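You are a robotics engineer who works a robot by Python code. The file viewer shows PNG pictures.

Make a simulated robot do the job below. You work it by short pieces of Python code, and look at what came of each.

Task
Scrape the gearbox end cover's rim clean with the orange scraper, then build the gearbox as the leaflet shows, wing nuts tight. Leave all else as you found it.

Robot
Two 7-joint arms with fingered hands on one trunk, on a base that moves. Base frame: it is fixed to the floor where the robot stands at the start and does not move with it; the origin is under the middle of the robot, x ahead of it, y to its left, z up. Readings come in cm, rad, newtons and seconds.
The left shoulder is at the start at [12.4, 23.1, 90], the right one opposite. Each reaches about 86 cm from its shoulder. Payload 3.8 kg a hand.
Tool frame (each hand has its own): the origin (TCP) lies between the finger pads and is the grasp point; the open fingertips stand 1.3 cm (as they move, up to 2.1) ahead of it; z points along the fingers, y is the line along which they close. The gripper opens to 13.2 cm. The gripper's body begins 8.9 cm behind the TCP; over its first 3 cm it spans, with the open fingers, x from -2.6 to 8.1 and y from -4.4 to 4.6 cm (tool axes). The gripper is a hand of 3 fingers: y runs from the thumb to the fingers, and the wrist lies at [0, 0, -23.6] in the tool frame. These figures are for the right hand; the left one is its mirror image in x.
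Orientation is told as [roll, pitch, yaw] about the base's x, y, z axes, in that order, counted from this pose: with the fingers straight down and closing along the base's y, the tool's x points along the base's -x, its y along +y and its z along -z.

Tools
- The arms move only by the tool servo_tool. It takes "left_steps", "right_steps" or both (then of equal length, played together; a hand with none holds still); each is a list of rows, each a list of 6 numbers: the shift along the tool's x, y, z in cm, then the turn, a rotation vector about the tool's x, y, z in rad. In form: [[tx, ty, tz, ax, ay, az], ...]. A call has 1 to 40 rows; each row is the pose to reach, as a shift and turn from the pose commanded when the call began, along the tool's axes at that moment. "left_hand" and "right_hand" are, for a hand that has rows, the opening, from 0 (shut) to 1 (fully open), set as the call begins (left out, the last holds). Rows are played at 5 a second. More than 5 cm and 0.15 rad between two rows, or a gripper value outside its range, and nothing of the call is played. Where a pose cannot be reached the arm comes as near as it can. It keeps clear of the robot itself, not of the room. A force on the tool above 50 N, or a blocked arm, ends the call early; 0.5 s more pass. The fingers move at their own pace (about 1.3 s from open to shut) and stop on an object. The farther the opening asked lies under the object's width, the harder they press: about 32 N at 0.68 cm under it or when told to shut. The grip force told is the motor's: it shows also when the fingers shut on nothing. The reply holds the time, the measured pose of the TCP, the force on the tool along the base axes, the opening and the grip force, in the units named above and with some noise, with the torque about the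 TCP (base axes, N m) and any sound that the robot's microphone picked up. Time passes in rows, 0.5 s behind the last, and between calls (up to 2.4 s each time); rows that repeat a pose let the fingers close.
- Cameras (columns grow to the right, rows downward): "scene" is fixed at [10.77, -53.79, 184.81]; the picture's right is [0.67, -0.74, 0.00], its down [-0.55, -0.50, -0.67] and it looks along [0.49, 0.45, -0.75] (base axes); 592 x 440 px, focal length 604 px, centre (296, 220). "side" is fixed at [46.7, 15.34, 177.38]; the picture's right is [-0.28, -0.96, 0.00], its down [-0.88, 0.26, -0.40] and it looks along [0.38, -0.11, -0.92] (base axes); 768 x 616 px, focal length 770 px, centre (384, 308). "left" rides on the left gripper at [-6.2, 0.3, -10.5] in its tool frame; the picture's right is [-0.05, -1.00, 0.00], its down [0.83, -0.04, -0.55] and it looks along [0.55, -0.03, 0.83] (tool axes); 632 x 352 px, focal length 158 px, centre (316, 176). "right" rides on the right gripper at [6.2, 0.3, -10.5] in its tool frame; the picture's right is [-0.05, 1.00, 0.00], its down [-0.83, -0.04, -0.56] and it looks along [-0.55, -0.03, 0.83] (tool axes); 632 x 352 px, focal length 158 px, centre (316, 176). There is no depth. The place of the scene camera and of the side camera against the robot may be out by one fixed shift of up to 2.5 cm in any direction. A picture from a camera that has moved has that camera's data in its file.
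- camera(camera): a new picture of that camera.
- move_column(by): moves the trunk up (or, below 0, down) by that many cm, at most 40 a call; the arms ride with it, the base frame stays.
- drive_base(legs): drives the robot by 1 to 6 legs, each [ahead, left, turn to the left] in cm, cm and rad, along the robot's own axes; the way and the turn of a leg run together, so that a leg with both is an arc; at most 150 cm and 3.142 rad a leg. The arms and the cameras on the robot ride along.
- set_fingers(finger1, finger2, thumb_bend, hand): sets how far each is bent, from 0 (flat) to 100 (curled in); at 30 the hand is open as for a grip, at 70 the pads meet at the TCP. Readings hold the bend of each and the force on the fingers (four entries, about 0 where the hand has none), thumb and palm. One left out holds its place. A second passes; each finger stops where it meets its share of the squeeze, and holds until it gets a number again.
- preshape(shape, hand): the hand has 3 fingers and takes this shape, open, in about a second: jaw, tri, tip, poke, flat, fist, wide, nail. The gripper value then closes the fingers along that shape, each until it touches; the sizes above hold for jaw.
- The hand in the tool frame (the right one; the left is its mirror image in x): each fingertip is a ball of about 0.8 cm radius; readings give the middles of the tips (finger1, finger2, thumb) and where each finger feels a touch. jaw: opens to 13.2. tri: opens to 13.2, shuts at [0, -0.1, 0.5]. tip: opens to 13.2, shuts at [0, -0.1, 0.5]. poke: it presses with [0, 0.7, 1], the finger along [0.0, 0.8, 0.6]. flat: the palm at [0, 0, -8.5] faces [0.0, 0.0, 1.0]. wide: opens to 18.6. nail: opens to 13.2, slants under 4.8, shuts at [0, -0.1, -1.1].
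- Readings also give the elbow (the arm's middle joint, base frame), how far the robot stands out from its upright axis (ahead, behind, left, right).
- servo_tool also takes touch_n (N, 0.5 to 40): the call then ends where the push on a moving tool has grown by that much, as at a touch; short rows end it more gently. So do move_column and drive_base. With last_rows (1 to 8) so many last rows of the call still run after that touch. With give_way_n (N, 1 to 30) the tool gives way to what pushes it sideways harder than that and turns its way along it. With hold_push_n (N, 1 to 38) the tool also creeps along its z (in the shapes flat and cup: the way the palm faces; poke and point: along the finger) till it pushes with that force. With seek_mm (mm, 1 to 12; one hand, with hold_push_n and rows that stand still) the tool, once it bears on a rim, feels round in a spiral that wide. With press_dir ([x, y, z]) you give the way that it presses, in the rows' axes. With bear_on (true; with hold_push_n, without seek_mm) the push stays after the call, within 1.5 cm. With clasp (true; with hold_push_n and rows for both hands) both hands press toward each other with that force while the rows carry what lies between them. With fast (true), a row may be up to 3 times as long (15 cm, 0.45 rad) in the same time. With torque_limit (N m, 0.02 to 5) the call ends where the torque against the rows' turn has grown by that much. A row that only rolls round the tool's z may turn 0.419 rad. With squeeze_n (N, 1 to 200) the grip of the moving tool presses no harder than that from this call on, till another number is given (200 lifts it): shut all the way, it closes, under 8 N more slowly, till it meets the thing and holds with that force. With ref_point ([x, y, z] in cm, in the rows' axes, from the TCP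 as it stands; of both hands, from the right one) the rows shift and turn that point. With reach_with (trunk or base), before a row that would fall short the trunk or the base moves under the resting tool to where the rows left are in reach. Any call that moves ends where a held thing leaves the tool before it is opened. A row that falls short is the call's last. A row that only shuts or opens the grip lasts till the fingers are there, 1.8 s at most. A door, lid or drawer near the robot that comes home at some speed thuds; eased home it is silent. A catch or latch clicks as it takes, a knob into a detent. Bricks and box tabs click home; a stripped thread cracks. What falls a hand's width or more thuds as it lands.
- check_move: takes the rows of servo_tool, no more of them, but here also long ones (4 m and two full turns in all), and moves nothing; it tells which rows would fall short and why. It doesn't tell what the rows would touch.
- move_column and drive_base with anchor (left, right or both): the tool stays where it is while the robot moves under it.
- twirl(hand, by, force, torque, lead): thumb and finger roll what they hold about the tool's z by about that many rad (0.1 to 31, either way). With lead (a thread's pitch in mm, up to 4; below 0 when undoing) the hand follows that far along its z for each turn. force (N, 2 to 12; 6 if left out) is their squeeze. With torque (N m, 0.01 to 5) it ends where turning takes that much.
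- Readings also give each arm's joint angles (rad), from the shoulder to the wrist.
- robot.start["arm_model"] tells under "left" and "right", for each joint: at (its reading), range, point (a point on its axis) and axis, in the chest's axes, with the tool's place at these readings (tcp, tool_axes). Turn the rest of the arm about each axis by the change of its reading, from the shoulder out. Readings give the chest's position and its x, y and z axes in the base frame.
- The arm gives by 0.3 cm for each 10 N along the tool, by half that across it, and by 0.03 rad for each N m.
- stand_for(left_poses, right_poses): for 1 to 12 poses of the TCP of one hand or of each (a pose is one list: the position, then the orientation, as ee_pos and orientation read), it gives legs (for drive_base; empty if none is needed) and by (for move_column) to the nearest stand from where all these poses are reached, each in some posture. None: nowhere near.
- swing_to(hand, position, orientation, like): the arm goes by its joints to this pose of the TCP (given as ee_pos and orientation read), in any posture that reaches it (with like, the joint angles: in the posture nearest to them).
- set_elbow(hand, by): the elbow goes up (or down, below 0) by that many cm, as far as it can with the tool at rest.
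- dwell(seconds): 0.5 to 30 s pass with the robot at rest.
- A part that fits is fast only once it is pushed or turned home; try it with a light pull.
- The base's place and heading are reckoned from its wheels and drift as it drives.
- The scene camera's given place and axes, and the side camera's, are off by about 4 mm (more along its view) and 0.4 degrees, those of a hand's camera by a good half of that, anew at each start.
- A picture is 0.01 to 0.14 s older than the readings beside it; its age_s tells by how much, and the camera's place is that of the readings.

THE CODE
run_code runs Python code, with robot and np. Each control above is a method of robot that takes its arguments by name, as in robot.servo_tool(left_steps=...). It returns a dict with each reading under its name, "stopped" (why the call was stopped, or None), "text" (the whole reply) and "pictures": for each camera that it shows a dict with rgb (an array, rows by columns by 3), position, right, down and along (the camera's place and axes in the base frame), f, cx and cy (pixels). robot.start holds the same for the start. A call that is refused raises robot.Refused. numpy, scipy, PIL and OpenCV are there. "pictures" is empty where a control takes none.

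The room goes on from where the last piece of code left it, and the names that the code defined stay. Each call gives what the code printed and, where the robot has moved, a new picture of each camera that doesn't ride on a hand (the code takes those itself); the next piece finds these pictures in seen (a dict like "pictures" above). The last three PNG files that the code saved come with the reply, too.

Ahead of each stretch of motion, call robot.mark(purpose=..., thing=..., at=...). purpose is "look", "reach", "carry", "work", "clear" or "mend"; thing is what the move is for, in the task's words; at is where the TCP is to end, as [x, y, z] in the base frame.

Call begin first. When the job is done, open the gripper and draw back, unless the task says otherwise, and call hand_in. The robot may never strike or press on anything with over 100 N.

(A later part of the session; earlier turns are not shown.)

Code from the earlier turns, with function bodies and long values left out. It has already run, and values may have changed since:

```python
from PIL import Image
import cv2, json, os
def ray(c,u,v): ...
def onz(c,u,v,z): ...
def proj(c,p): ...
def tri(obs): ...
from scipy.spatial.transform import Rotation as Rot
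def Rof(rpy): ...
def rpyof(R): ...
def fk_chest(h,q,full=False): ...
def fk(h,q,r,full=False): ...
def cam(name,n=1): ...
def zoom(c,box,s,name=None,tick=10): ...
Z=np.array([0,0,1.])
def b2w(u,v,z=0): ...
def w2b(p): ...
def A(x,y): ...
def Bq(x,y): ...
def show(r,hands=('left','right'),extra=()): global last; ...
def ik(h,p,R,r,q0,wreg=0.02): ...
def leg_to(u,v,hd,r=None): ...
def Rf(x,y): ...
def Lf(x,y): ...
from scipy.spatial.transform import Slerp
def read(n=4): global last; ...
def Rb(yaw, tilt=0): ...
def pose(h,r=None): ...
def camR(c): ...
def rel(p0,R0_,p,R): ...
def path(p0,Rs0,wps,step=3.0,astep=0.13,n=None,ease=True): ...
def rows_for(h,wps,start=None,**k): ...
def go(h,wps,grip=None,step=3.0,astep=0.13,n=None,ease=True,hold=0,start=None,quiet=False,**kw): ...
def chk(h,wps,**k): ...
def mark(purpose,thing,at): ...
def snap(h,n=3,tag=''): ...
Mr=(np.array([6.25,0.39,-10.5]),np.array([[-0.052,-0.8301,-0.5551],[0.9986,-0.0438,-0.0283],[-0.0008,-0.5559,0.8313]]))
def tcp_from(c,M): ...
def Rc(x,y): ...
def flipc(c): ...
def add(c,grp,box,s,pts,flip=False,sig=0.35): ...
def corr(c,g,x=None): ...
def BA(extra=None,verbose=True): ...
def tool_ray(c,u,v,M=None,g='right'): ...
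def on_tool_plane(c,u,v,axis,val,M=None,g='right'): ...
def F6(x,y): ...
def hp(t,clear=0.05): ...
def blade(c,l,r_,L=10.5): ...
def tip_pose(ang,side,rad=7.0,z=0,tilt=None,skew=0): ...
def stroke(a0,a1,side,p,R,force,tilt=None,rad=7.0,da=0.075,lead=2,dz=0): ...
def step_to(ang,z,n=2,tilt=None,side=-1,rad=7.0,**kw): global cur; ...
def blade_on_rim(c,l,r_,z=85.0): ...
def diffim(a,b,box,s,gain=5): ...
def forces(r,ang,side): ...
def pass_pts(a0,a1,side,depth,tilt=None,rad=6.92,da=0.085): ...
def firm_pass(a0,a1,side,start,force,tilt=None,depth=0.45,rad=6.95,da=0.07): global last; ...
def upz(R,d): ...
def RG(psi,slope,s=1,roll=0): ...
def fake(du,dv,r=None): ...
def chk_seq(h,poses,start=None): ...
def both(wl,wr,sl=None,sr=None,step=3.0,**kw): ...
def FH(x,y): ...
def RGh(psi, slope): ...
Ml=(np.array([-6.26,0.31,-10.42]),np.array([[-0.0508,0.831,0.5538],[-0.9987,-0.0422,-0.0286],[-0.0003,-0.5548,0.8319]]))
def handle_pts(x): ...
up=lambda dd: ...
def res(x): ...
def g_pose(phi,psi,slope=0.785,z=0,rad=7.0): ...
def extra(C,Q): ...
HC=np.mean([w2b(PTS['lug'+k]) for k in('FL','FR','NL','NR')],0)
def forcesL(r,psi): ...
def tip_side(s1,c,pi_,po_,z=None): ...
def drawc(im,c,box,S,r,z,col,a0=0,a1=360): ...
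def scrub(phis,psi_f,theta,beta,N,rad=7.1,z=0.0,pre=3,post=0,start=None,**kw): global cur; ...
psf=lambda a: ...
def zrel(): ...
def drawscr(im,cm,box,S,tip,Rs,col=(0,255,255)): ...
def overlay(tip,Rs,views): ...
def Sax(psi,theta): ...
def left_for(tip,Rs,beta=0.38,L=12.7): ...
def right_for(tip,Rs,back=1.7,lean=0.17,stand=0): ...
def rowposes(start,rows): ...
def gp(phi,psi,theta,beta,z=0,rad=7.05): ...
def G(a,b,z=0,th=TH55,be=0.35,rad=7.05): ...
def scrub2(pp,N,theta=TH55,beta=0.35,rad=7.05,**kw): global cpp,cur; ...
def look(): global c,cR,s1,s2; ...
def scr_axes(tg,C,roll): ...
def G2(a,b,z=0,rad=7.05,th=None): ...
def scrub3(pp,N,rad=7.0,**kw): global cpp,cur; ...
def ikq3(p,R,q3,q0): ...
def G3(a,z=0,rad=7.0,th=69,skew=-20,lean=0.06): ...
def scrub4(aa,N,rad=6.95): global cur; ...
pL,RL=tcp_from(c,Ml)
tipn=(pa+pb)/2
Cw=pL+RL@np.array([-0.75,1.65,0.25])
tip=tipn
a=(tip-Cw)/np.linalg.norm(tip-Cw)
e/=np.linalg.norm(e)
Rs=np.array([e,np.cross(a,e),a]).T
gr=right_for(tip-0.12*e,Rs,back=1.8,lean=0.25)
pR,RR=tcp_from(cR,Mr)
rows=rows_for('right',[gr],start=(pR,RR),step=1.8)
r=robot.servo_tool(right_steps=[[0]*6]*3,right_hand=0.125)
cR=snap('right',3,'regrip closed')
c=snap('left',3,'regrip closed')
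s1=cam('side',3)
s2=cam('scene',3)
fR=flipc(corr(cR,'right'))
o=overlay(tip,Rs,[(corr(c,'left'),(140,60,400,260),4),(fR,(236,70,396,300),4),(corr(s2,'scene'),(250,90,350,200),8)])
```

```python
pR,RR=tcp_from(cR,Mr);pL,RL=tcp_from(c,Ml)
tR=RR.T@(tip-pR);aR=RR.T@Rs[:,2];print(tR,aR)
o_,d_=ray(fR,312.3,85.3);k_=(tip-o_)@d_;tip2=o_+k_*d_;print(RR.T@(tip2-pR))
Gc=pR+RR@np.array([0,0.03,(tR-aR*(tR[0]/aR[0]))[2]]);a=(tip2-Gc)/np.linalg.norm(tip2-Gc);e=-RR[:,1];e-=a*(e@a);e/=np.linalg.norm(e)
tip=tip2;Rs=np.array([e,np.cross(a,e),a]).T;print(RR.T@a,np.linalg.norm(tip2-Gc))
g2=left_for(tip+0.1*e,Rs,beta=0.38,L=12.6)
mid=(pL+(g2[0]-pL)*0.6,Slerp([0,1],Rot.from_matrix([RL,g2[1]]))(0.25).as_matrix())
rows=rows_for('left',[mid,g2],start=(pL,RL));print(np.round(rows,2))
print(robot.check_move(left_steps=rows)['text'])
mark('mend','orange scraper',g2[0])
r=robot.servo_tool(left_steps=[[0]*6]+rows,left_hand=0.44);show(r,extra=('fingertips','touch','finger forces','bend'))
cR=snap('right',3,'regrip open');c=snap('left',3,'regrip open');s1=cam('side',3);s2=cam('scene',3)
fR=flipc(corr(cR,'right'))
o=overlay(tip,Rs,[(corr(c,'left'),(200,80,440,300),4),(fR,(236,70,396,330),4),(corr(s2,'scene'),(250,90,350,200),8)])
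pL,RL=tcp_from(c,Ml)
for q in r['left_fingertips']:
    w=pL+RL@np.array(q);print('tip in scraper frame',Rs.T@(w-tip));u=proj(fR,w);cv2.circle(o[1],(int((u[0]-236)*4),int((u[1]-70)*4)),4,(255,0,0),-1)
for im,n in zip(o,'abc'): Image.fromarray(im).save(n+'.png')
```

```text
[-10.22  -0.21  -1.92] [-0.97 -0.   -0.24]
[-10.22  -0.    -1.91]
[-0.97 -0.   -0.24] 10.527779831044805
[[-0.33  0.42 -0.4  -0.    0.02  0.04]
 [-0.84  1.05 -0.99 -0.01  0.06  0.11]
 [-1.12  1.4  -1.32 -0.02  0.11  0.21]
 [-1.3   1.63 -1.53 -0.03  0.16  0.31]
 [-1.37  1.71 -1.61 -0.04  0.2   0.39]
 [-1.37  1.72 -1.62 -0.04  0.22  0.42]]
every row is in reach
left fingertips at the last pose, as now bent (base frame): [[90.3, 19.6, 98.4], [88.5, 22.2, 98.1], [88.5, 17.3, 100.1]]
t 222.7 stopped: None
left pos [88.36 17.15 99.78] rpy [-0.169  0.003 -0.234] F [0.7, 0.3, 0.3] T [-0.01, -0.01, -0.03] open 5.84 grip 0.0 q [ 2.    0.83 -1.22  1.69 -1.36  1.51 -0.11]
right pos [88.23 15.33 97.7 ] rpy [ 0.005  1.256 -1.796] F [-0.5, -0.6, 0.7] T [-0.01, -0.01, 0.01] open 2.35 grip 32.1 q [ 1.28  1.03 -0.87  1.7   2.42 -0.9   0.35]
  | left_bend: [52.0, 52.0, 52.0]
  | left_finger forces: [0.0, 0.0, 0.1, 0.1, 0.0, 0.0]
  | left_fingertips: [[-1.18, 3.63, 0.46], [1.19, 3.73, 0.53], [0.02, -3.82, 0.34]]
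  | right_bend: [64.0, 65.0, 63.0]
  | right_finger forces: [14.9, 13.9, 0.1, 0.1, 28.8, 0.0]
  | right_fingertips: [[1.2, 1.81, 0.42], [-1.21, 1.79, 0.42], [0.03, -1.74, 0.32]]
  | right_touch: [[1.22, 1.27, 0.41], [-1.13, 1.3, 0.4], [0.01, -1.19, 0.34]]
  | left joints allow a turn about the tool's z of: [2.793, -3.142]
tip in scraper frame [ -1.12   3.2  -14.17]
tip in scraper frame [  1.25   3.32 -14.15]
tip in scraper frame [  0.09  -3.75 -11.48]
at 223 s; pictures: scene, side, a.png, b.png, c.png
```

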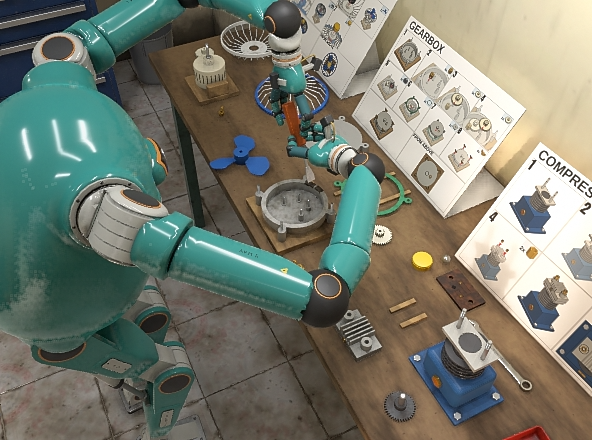

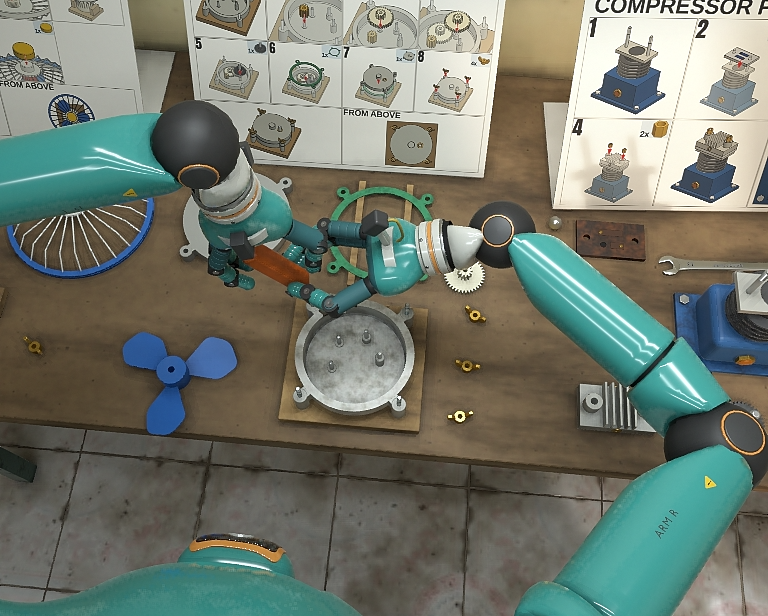

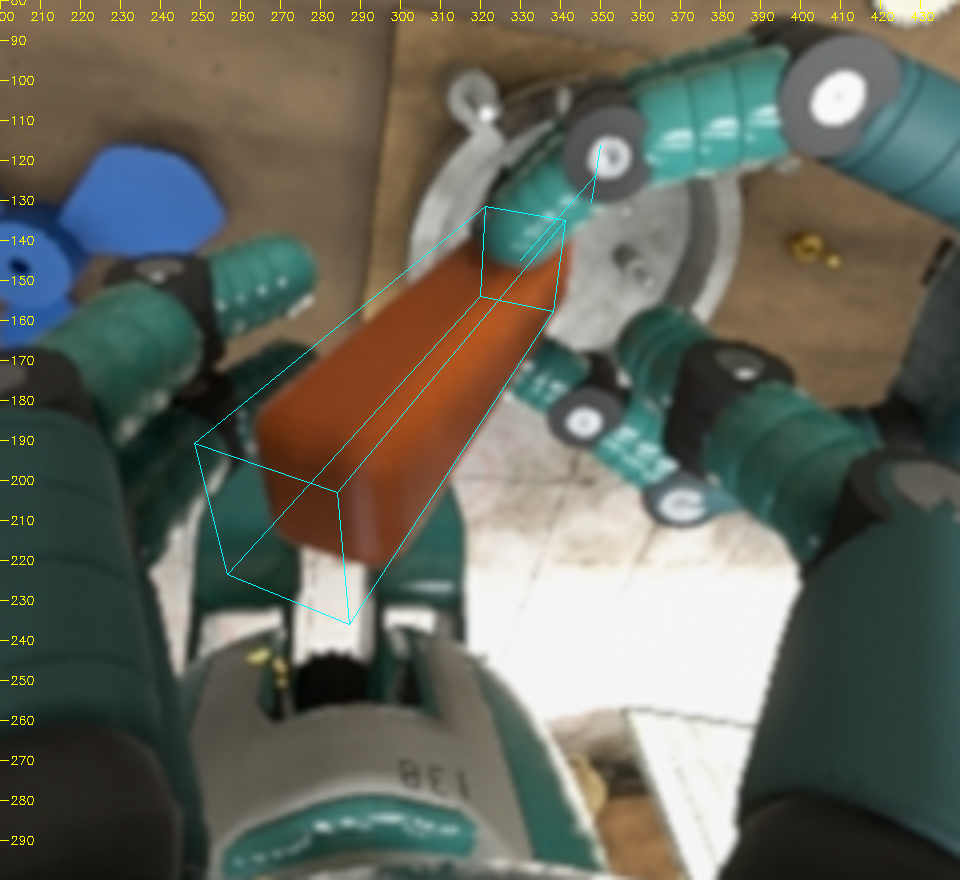

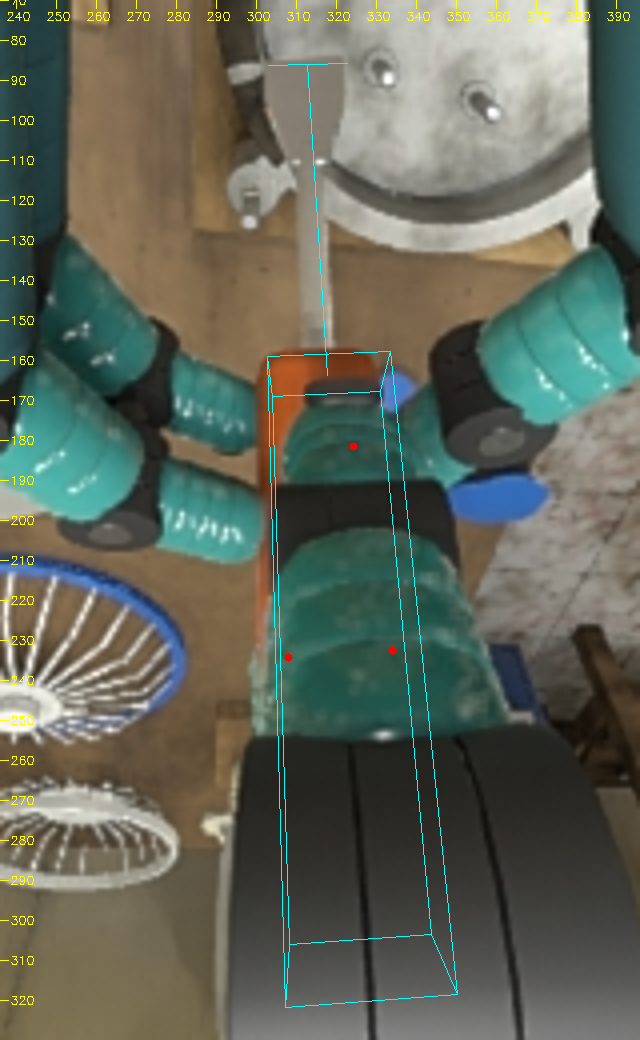

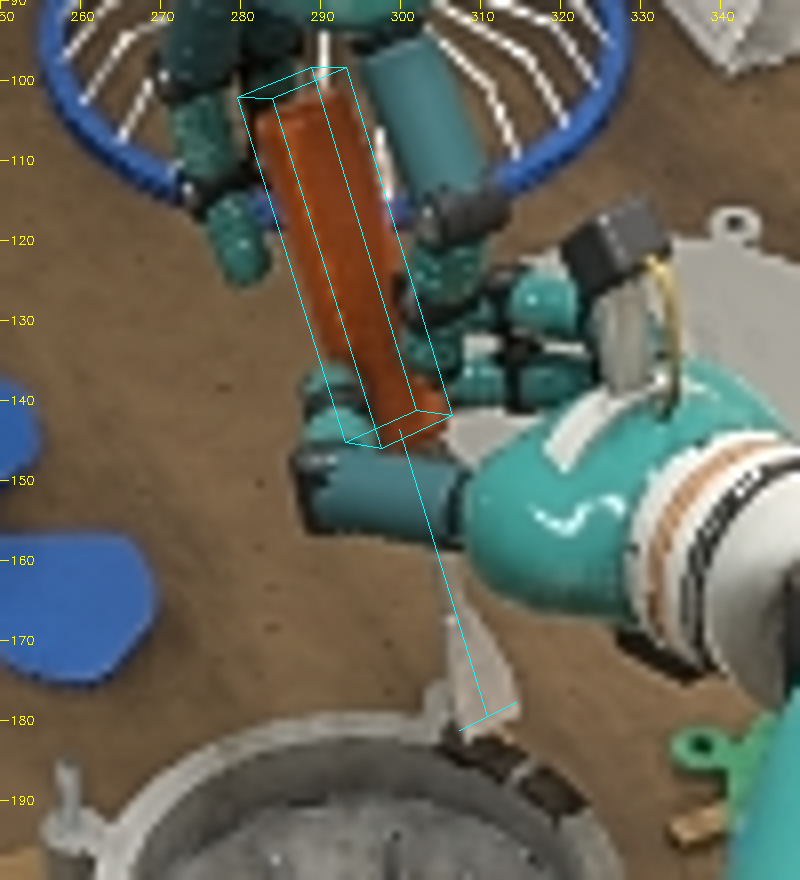

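```python
r=robot.servo_tool(left_steps=[[-0.17,0,0.1,0,0,0]]*5,left_hand=0.0);show(r,extra=('fingertips','touch','finger forces','bend'))
c=snap('left',3,'regrip shut');cR=snap('right',3,'regrip shut');fR=flipc(corr(cR,'right'))
o=overlay(tip,Rs,[(corr(c,'left'),(200,80,440,300),4),(fR,(216,70,416,330),4)])
for im,n in zip(o,'abc'): Image.fromarray(im).save(n+'.png')
```

```text
t 224.2 stopped: None
left pos [88.53 17.07 99.74] rpy [-0.167  0.002 -0.232] F [0.0, 0.7, 0.3] T [0.01, 0.0, 0.01] open 2.28 grip 0.1 q [ 2.    0.82 -1.22  1.69 -1.36  1.51 -0.11]
right pos [88.23 15.33 97.69] rpy [ 0.005  1.256 -1.797] F [-0.4, -0.8, -0.8] T [-0.02, -0.01, 0.0] open 2.36 grip 31.9 q [ 1.28  1.03 -0.87  1.7   2.42 -0.9   0.35]
  | left_bend: [62.0, 63.0, 63.0]
  | left_finger forces: [0.6, 0.3, 0.0, 0.0, 0.5, 0.0]
  | left_fingertips: [[-1.19, 2.05, 0.53], [1.2, 1.98, 0.49], [0.03, -2.02, 0.37]]
  | left_touch: [[-1.23, 1.33, 0.31], [1.11, 1.25, 0.3], [0.06, -1.23, 0.7]]
  | right_bend: [64.0, 65.0, 63.0]
  | right_finger forces: [15.1, 13.8, 0.0, 0.0, 29.0, 0.0]
  | right_fingertips: [[1.2, 1.81, 0.42], [-1.21, 1.79, 0.42], [0.03, -1.74, 0.32]]
  | right_touch: [[1.24, 1.34, 0.42], [-1.1, 1.28, 0.35], [-0.03, -1.25, 0.3]]
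  | left joints allow a turn about the tool's z of: [2.793, -3.142]
at 224 s; pictures: scene, side, a.png, b.png
```

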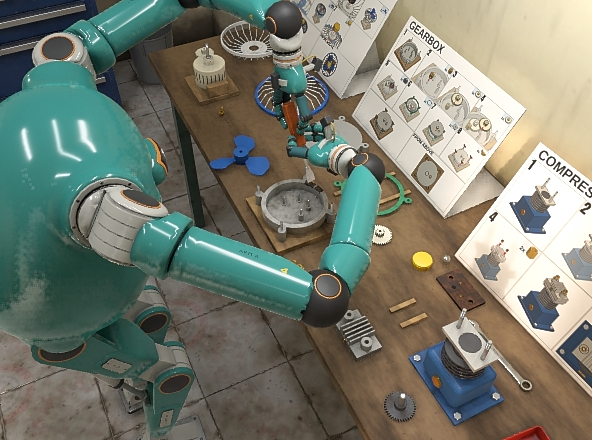

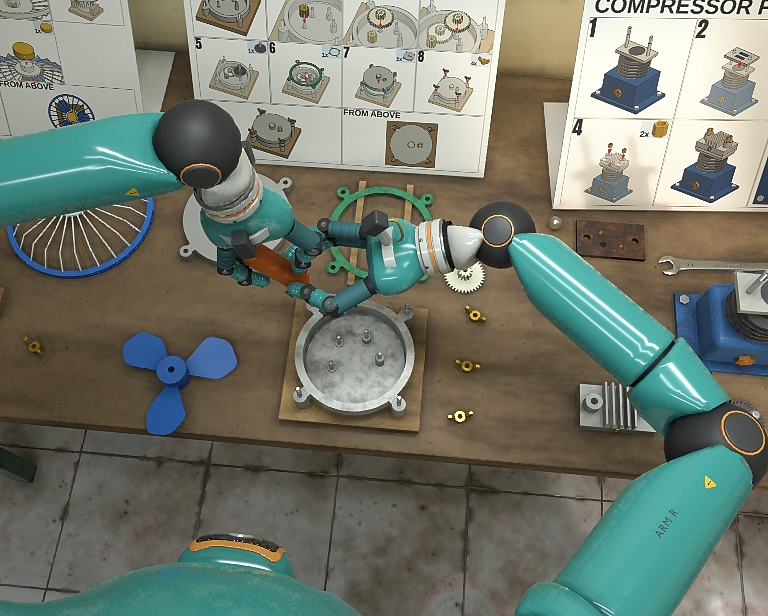

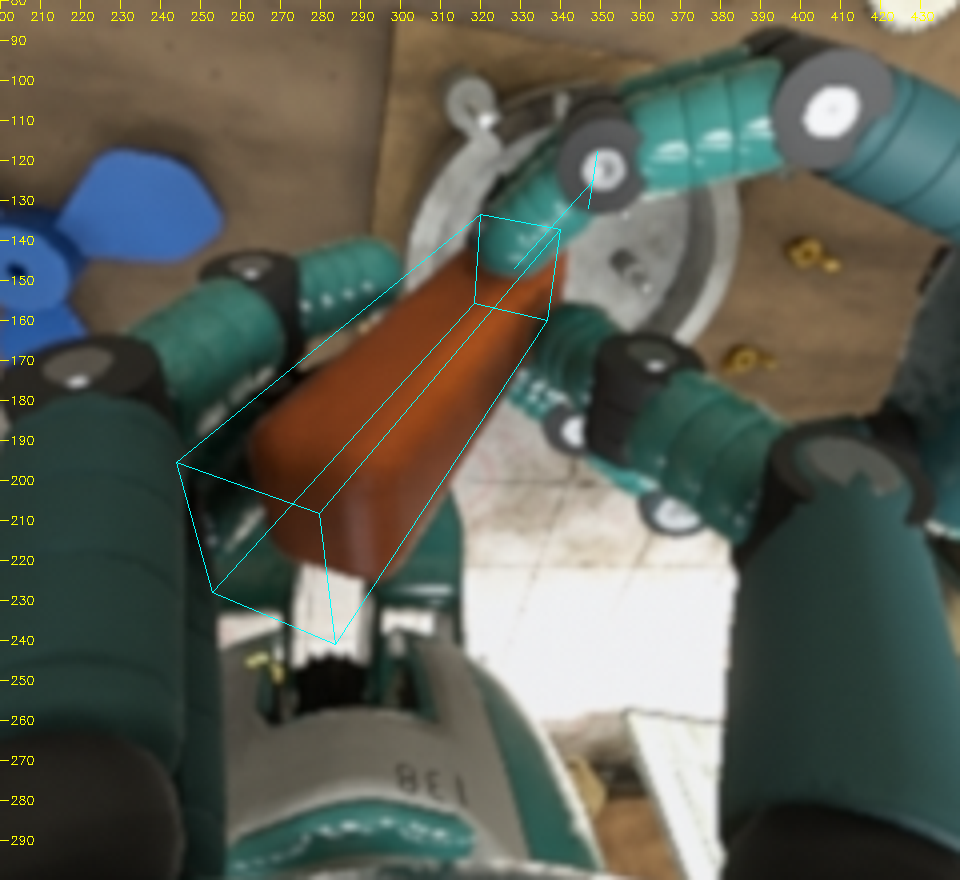

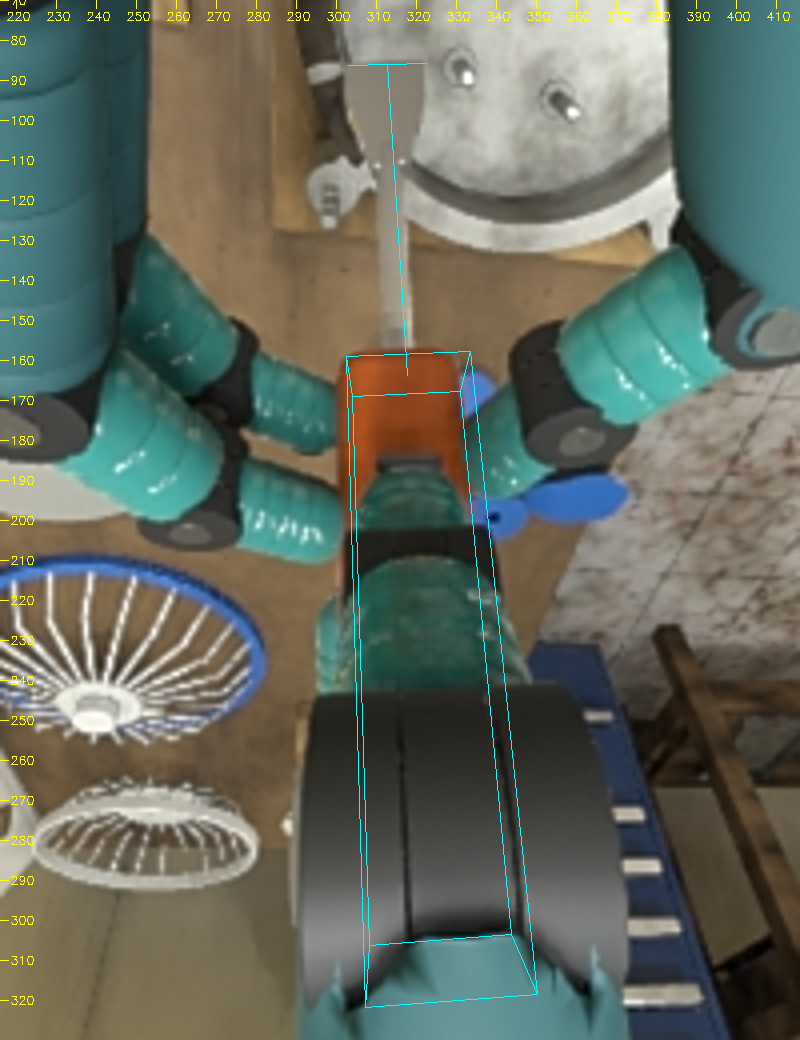

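```python
r=robot.camera(camera='left');print(r['text'][:900])
```

```text
taken
at 224 s; pictures: none, as the robot has not moved
```

```python
r=robot.dwell(seconds=0.5);show(r,extra=('fingertips','touch','finger forces','bend'))
```

```text
t 224.7 stopped: None
left pos [88.52 17.05 99.74] rpy [-0.169  0.002 -0.232] F [-0.2, -2.1, 0.5] T [-0.1, 0.01, 0.04] open 2.06 grip 31.8 q [ 2.    0.82 -1.22  1.69 -1.36  1.51 -0.11]
right pos [88.24 15.35 97.72] rpy [ 0.005  1.257 -1.797] F [0.9, 0.6, 0.3] T [0.03, -0.03, -0.01] open 2.36 grip 31.9 q [ 1.28  1.03 -0.87  1.7   2.42 -0.9   0.35]
  | left_bend: [64.0, 65.0, 64.0]
  | left_finger forces: [10.0, 9.6, 0.0, 0.0, 19.9, 0.0]
  | left_fingertips: [[-1.16, 1.75, 0.53], [1.21, 1.7, 0.52], [0.01, -1.68, 0.4]]
  | left_touch: [[-1.21, 1.29, 0.25], [1.09, 1.25, 0.32], [0.02, -1.07, 0.55]]
  | right_bend: [64.0, 65.0, 63.0]
  | right_finger forces: [15.8, 13.4, 0.0, 0.1, 29.2, 0.0]
  | right_fingertips: [[1.2, 1.81, 0.42], [-1.21, 1.79, 0.42], [0.03, -1.74, 0.32]]
  | right_touch: [[1.25, 1.28, 0.46], [-1.07, 1.29, 0.46], [-0.01, -1.26, 0.3]]
at 225 s; pictures: scene, side
```

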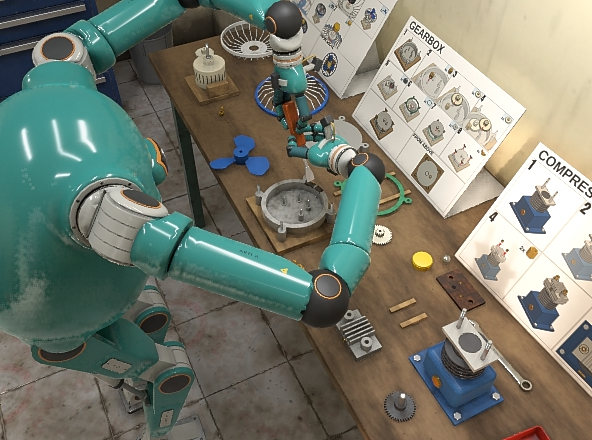

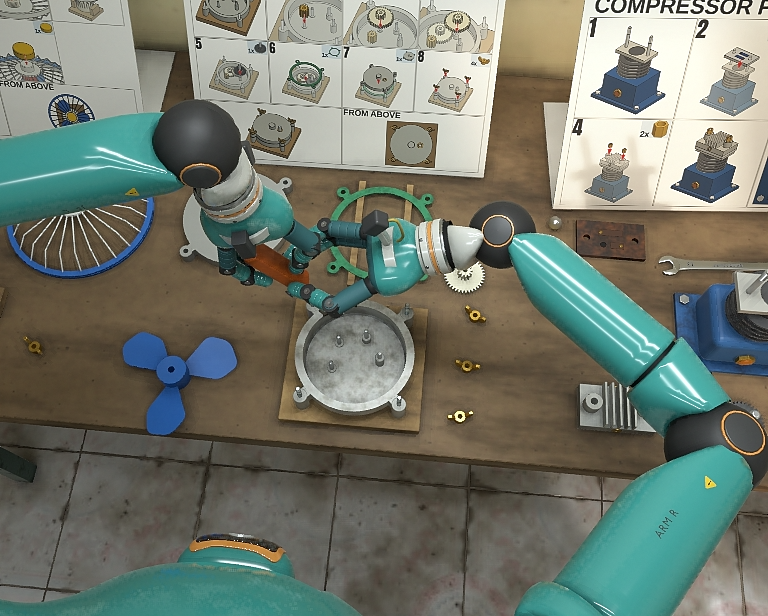

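```python
pR,RR=pose('right');wait=(pR-RR[:,2]*14,RR)
rows=[[0]*6]+rows_for('right',[wait],step=3.2)
mark('clear','orange scraper',wait[0])
r=robot.servo_tool(right_steps=rows,right_hand=0.36);show(r,extra=('left_fingertips','left_touch','left_finger forces','left_bend'))
c=snap('left',3,'G3');cR=snap('right',3,'watch');s1=cam('side',3);s2=cam('scene',3)
fR=flipc(corr(cR,'right'));cs=corr(s1,'side')
o=overlay(tip,Rs,[(corr(c,'left'),(200,80,440,300),4),(fR,(276,130,356,250),8),(cs,(300,270,370,330),14)])
for im,n in zip(o,'abc'): Image.fromarray(im).save(n+'.png')
```

```text
t 227.6 stopped: None
left pos [88.53 17.07 99.69] rpy [-0.169  0.002 -0.232] F [0.0, 0.4, -0.3] T [0.0, -0.01, -0.01] open 2.03 grip 32.1 q [ 1.99  0.82 -1.22  1.69 -1.36  1.5  -0.11]
right pos [ 84.96   2.5  101.97] rpy [-0.002  1.26  -1.799] F [0.4, 1.1, 0.3] T [-0.01, -0.04, 0.01] open 4.65 grip 0.1 q [ 1.16  1.19 -0.62  1.55  2.54 -1.25  0.26]
  | left_bend: [64.0, 65.0, 64.0]
  | left_finger forces: [13.4, 13.6, 0.0, 0.1, 26.6, 0.0]
  | left_fingertips: [[-1.16, 1.75, 0.53], [1.21, 1.7, 0.52], [-0.04, -1.57, 0.34]]
  | left_touch: [[-1.19, 1.2, 0.25], [1.12, 1.18, 0.31], [0.01, -1.19, 0.59]]
  | right joints allow a turn about the tool's z of: [2.967, -3.665]
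at 228 s; pictures: scene, side, a.png, b.png, c.png
```

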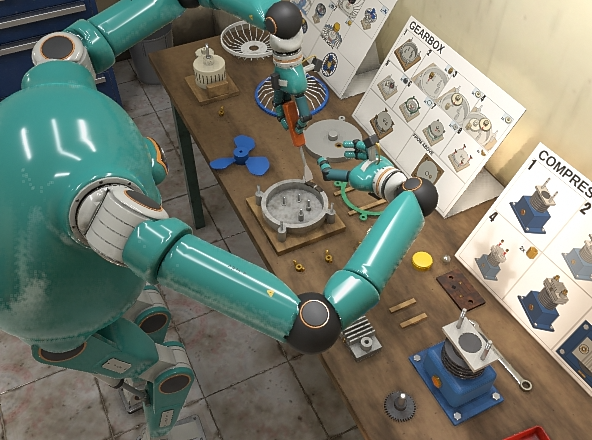

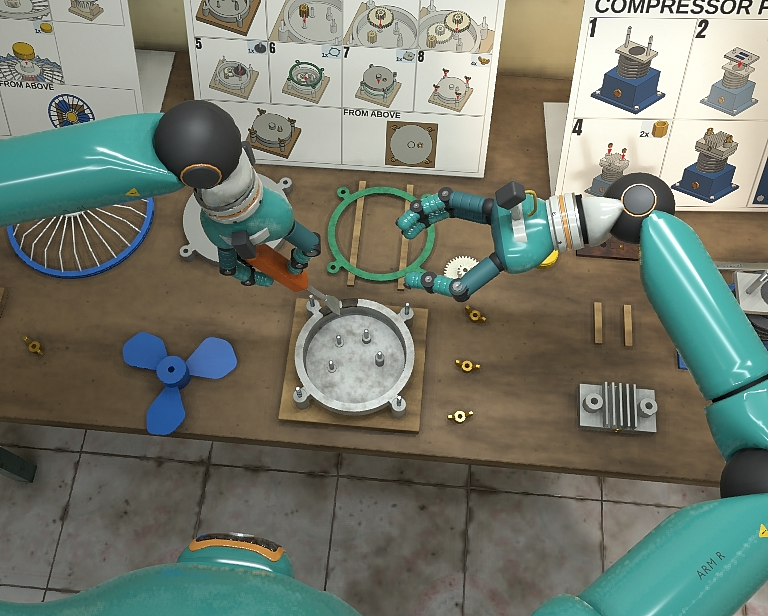

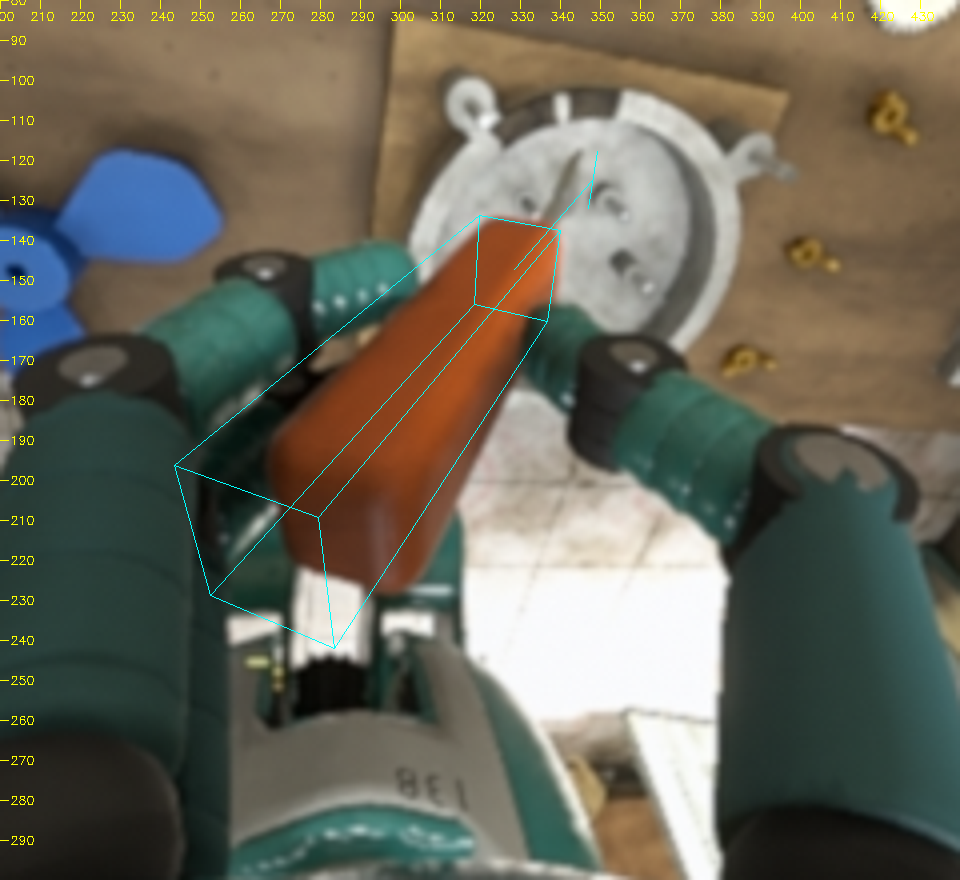

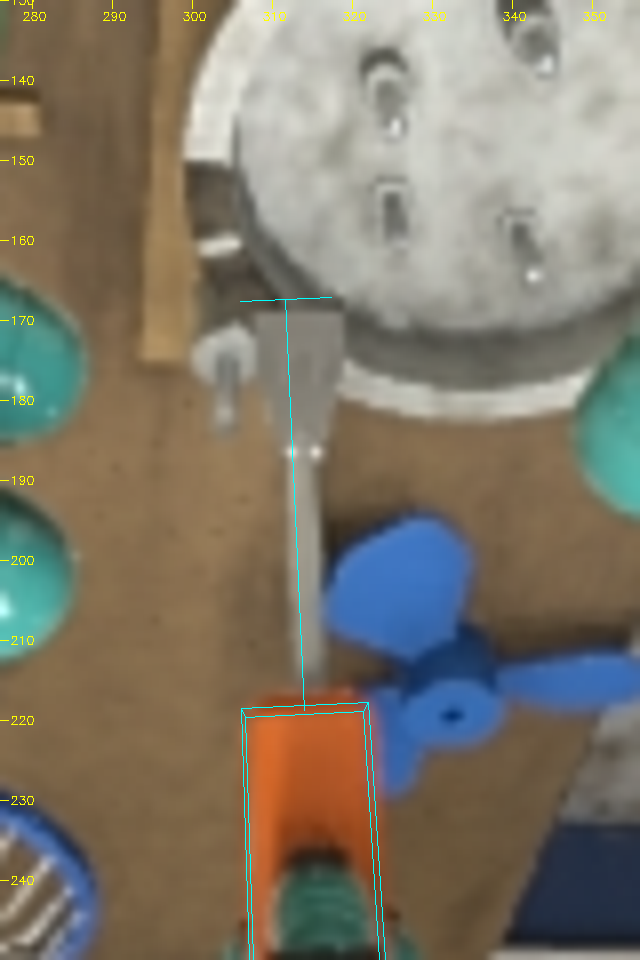

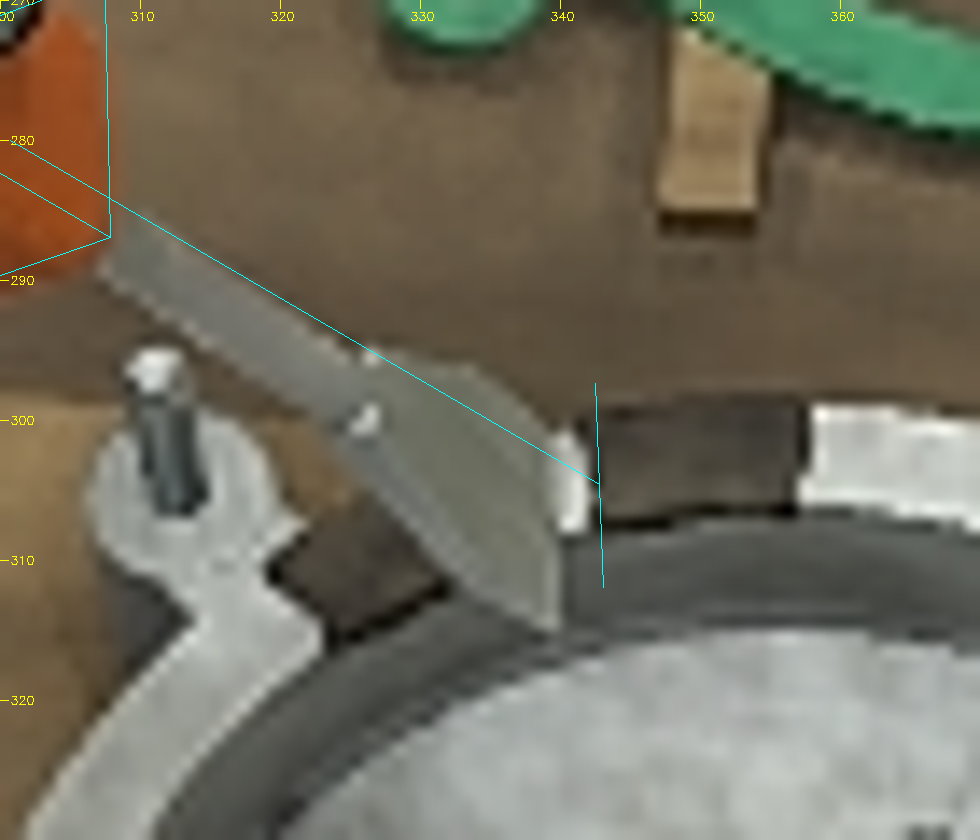

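```python
pL,RL=tcp_from(c,Ml)
pb,e1=tri([(fR,308,169.3),(cs,339.3,300.5)]);pa,e2=tri([(fR,319,169),(cs,340,315)])
tg=RL.T@((pa+pb)/2-pL);print(e1,e2,tg,RL.T@(pa-pb)/np.linalg.norm(pa-pb));d=tg-[0,0.07,0.45];Lg=np.linalg.norm(d);print(Lg,np.arctan2(-d[1],d[2]))
def G4(a,z=0,rad=6.98,th=55,be=0.45,skew=14):
    t=np.array([tg[0]*0.6,0.2-Lg*np.sin(be),0.45+Lg*np.cos(be)]);R=RG(np.radians(a-90+skew),np.radians(th)+be,1)
    return b2w(HC[0]+rad*np.cos(np.radians(a)),HC[1]+rad*np.sin(np.radians(a)),HC[2]+z)-R@t,R
for a in (58,52):
    P_,R_=G4(a,0);m=w2b(P_+R_@tg)-HC;print(a,'free tip',np.degrees(np.arctan2(m[1],m[0])),np.hypot(*m[:2]),m[2])
chk_seq('left',[G4(55,1),G4(30),G4(0),G4(-12)])
```

```text
[array([ 0.1, -0.1]), array([-0.1, -0.1])] [array([ 0.2, -0.2]), array([-0.2, -0.3])] [ 0.39 -4.09 12.11] [ 1.   -0.   -0.01]
12.390098641650255 0.34260093949793036
58 free tip 66.08895885439885 6.652556142725094 -0.677140798099785
52 free tip 60.08895885439869 6.652556142725105 -0.677140798099785
every row is in reach
left fingertips at the last pose, as now bent (base frame): [[91.7, 14.4, 94.8], [89.4, 15.1, 94.8], [89.5, 11.7, 95.5]]
at 228 s; pictures: scene, side
```

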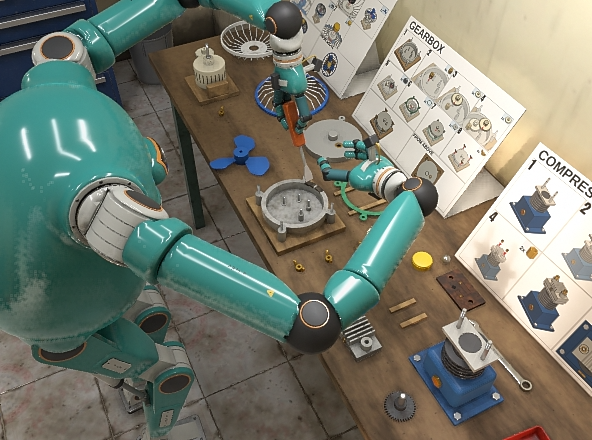

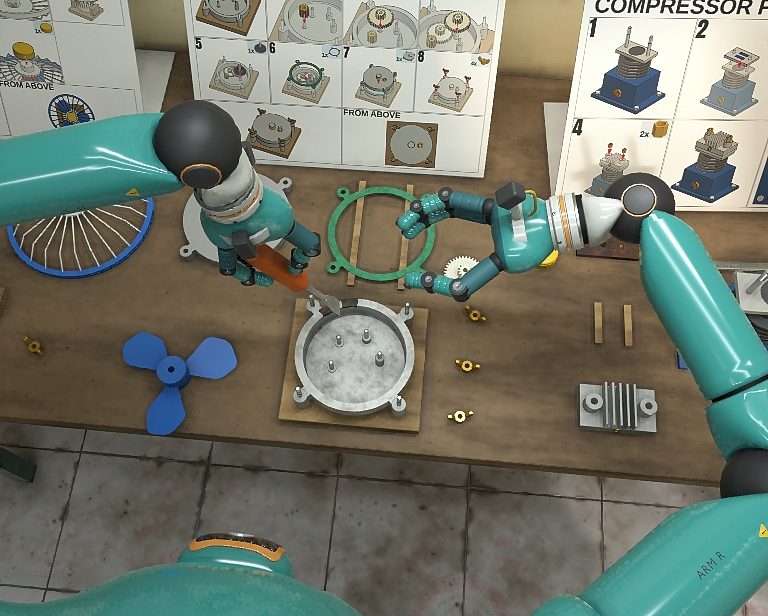

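```python
wp=[G4(44,2.4,6.6),G4(49,0.8,7.1)]
mark('reach','gearbox rim',wp[-1][0])
r=go('left',wp,start=(pL,RL),step=2.5);cur=wp[-1]
def scrub4(aa,N,rad=7.1):
    global cur
    p0,R0=cur;z=p0[2]-G4(0,0,rad)[0][2]
    poses=[G4(a,z,rad) for a in aa];rows=[rel(p0,R0,*x) for x in poses]
    mark('work','gearbox rim',poses[-1][0])
    r=robot.servo_tool(left_steps=rows,hold_push_n=N,press_dir=[float(x) for x in R0.T@(-Z)])
    show(r,('left',));forcesL(r,np.radians(aa[-1]-76));print('bench',w2b(r['left_ee_pos']),'plan',w2b(poses[-1][0]))
    cur=(np.array([poses[-1][0][0],poses[-1][0][1],r['left_ee_pos'][2]]),poses[-1][1]);return r
def look():
    global c,cR,s1,s2
    c=snap('left',3,'scrub');cR=cam('right',4);s1=cam('side',4);s2=cam('scene',4)
    zoom(flipc(cR),(270,100,400,230),6,'a.png');zoom(s1,(280,260,430,430),6,'b.png');zoom(c,(200,40,460,300),3,'c.png')
r=scrub4([49]*6+[47,43,36,28,20,12,4,-4,-9],14.5)
look()
```

```text
t 230.0 stopped: None
left pos [83.43 19.3  96.42] rpy [-0.169 -0.001  0.727] F [-0.4, 1.1, 4.7] T [-0.18, -0.19, 0.0] open 2.03 grip 32.2 q [ 2.03  0.84 -1.32  2.   -1.52  1.45  1.15]
  | left_bend: [64.0, 64.0, 64.0]
  | left_finger forces: [16.1, 15.8, 0.0, 0.0, 33.3, 0.0]
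  | left_fingertips: [[-1.16, 1.75, 0.53], [1.23, 1.84, 0.46], [-0.04, -1.57, 0.34]]
  | left joints allow a turn about the tool's z of: [4.014, -1.92]
  bench [70.89 48.04 96.42] rows 10
t 233.4 stopped: None
left pos [90.13 13.78 95.61] rpy [-0.191 -0.008 -0.27 ] F [2.3, 2.9, 12.1] T [-0.63, 0.14, 0.09] open 2.23 grip 32.2 q [ 1.93  0.72 -1.25  1.56 -1.44  1.44 -0.21]
  | left joints allow a turn about the tool's z of: [2.793, -3.84]
t 233.4 Fn 13.0 Ffwd -3.4 Fleft 1.4 Tpitch -0.644 None [[-1.14, 2.01, 0.52], [1.28, 1.82, 0.51], [0.06, -1.42, 0.07]] [17.9, 19.1, 0.0, 0.0, 41.8, 0.1] [[-1.22, 1.46, 0.23], [1.12, 1.52, 0.29], [0.03, -0.96, 0.36]] [] [ 1.93  0.72 -1.25  1.56 -1.44  1.44 -0.21]
bench [79.13 45.3  95.61] plan [78.91 45.19 96.4 ]
at 233 s; pictures: scene, side, a.png, b.png, c.png
```

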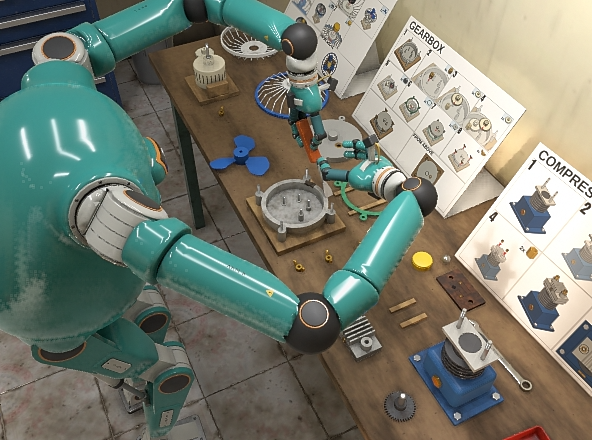

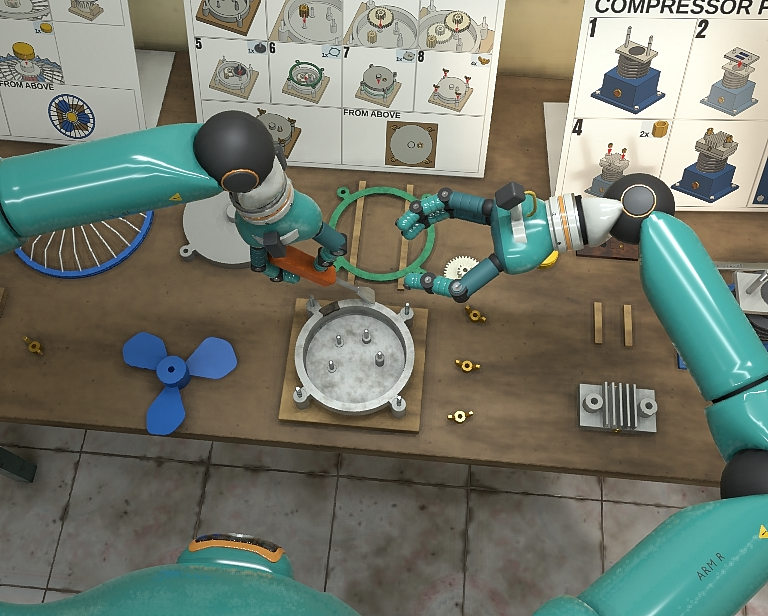

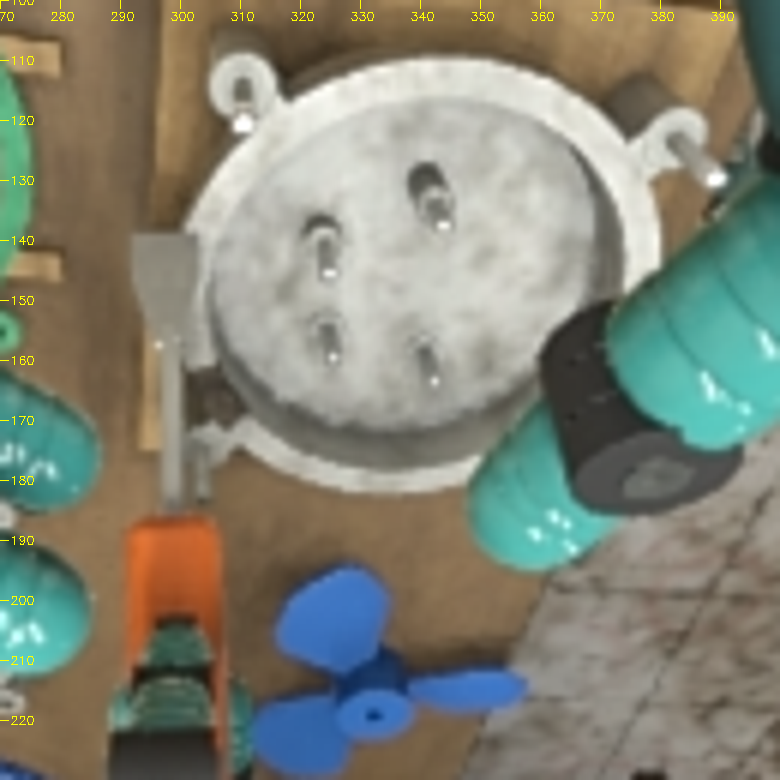

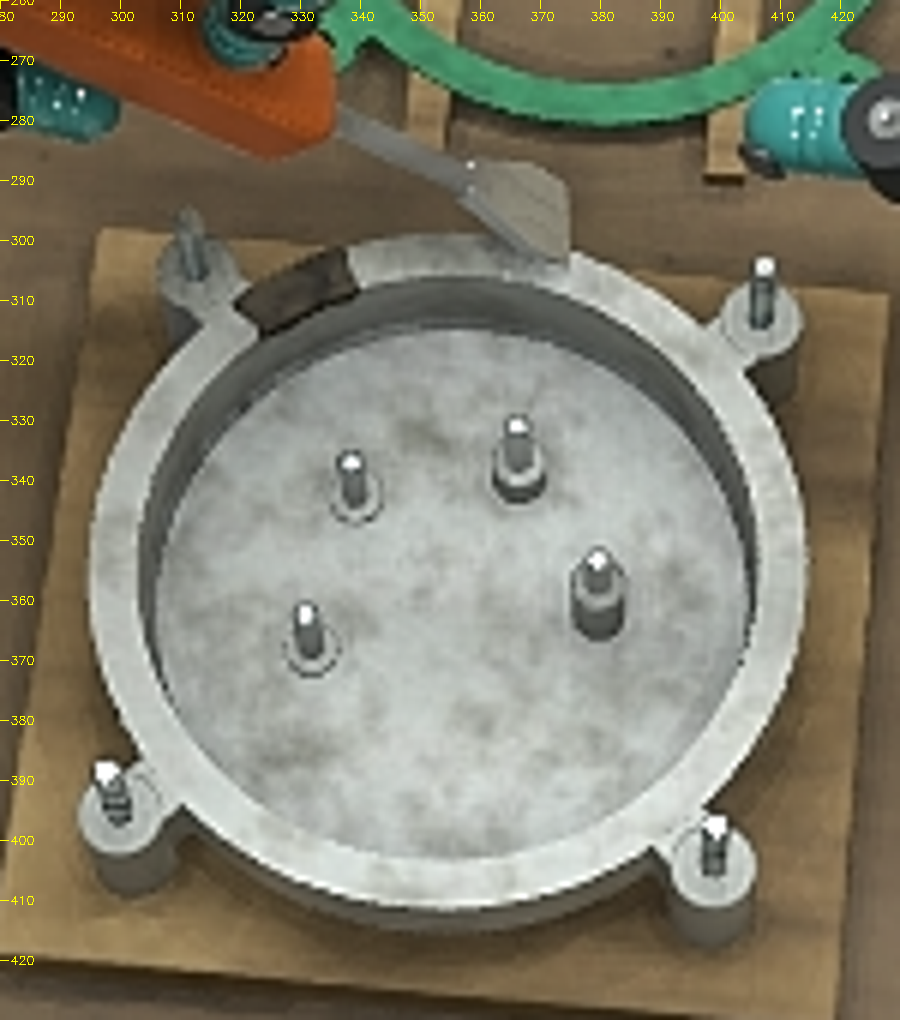

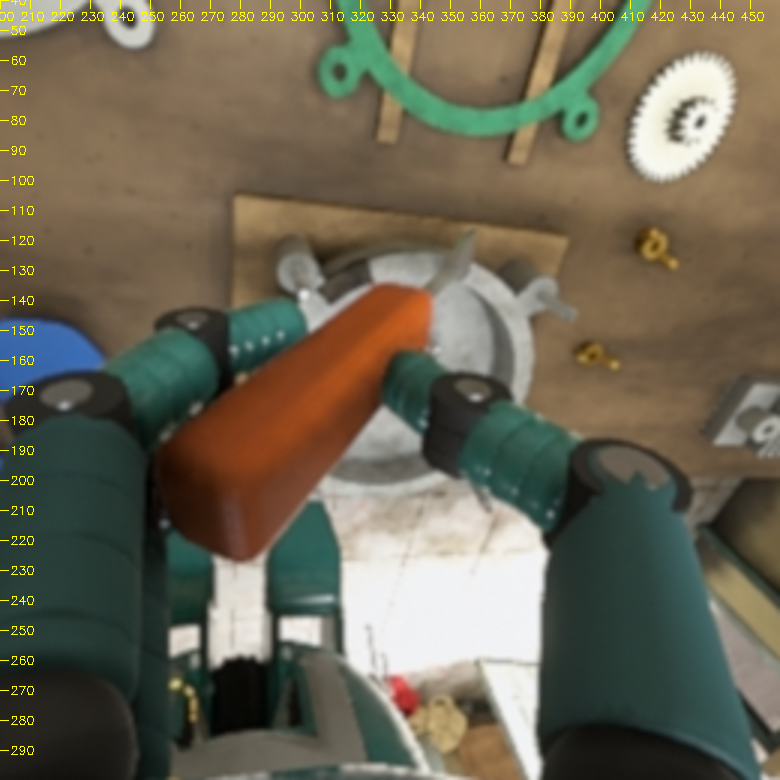

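```python
fR=flipc(corr(cR,'right'));cs=corr(s1,'side');pL,RL=tcp_from(c,Ml)
pa,e1=tri([(fR,303,139.3),(cs,374.7,304)]);pb,e2=tri([(fR,292,139.3),(cs,374.7,290)])
tw=(pa+pb)/2;tg=RL.T@(tw-pL);print(e1,e2,w2b(pa),w2b(pb),tg,RL.T@(pa-pb)/np.linalg.norm(pa-pb));d=tg-[0,0.25,0.4];print(np.linalg.norm(d),np.arctan2(-d[1],d[2]))
m=w2b(tw)-HC;print(np.degrees(np.arctan2(m[1],m[0])),np.hypot(*m[:2]),m[2])
print('in commanded frame',cur[1].T@(tw-(cur[0]-Z*0.39)))
```

```text
[array([ 0.5, -0.5]), array([-0.6, -0.7])] [array([ 0.4, -0.4]), array([-0.4, -0.5])] [79.12 37.45 85.66] [81.01 37.59 85.83] [-0.05 -5.69 11.06] [1.   0.04 0.08]
12.203813286311634 0.5079051992841008
-13.048419778639325 7.996170404755221 0.764990461417014
in commanded frame [-0.48 -6.12 10.59]
at 233 s; pictures: none, as the robot has not moved
```

```python
tw=(onz(cs,374.7,304,HC[2]+0.03)+onz(cs,374.7,290,HC[2]+0.03))/2;tg=RL.T@(tw-pL);print(tg);d=tg-[0,0.25,0.4];print(np.linalg.norm(d),np.arctan2(-d[1],d[2]))
m=w2b(tw)-HC;print(np.degrees(np.arctan2(m[1],m[0])),np.hypot(*m[:2]),m[2])
tgc=cur[1].T@(tw-cur[0]);print('in commanded frame',tgc)
im=zoom(fR,(270,100,400,230),7)
for r_ in (6.53,7.58): drawc(im,fR,(270,100,400,230),7,r_,HC[2],(255,0,0))
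Image.fromarray(im).save('a.png');zoom(s1,(345,275,395,320),18,'b.png')
```

```text
[-0.29 -5.61 11.8 ]
12.820360184227548 0.4748340585115879
-12.925190224938083 8.25813363197881 0.030000000000001137
in commanded frame [-0.73 -6.01 11.72]
at 233 s; pictures: a.png, b.png
```

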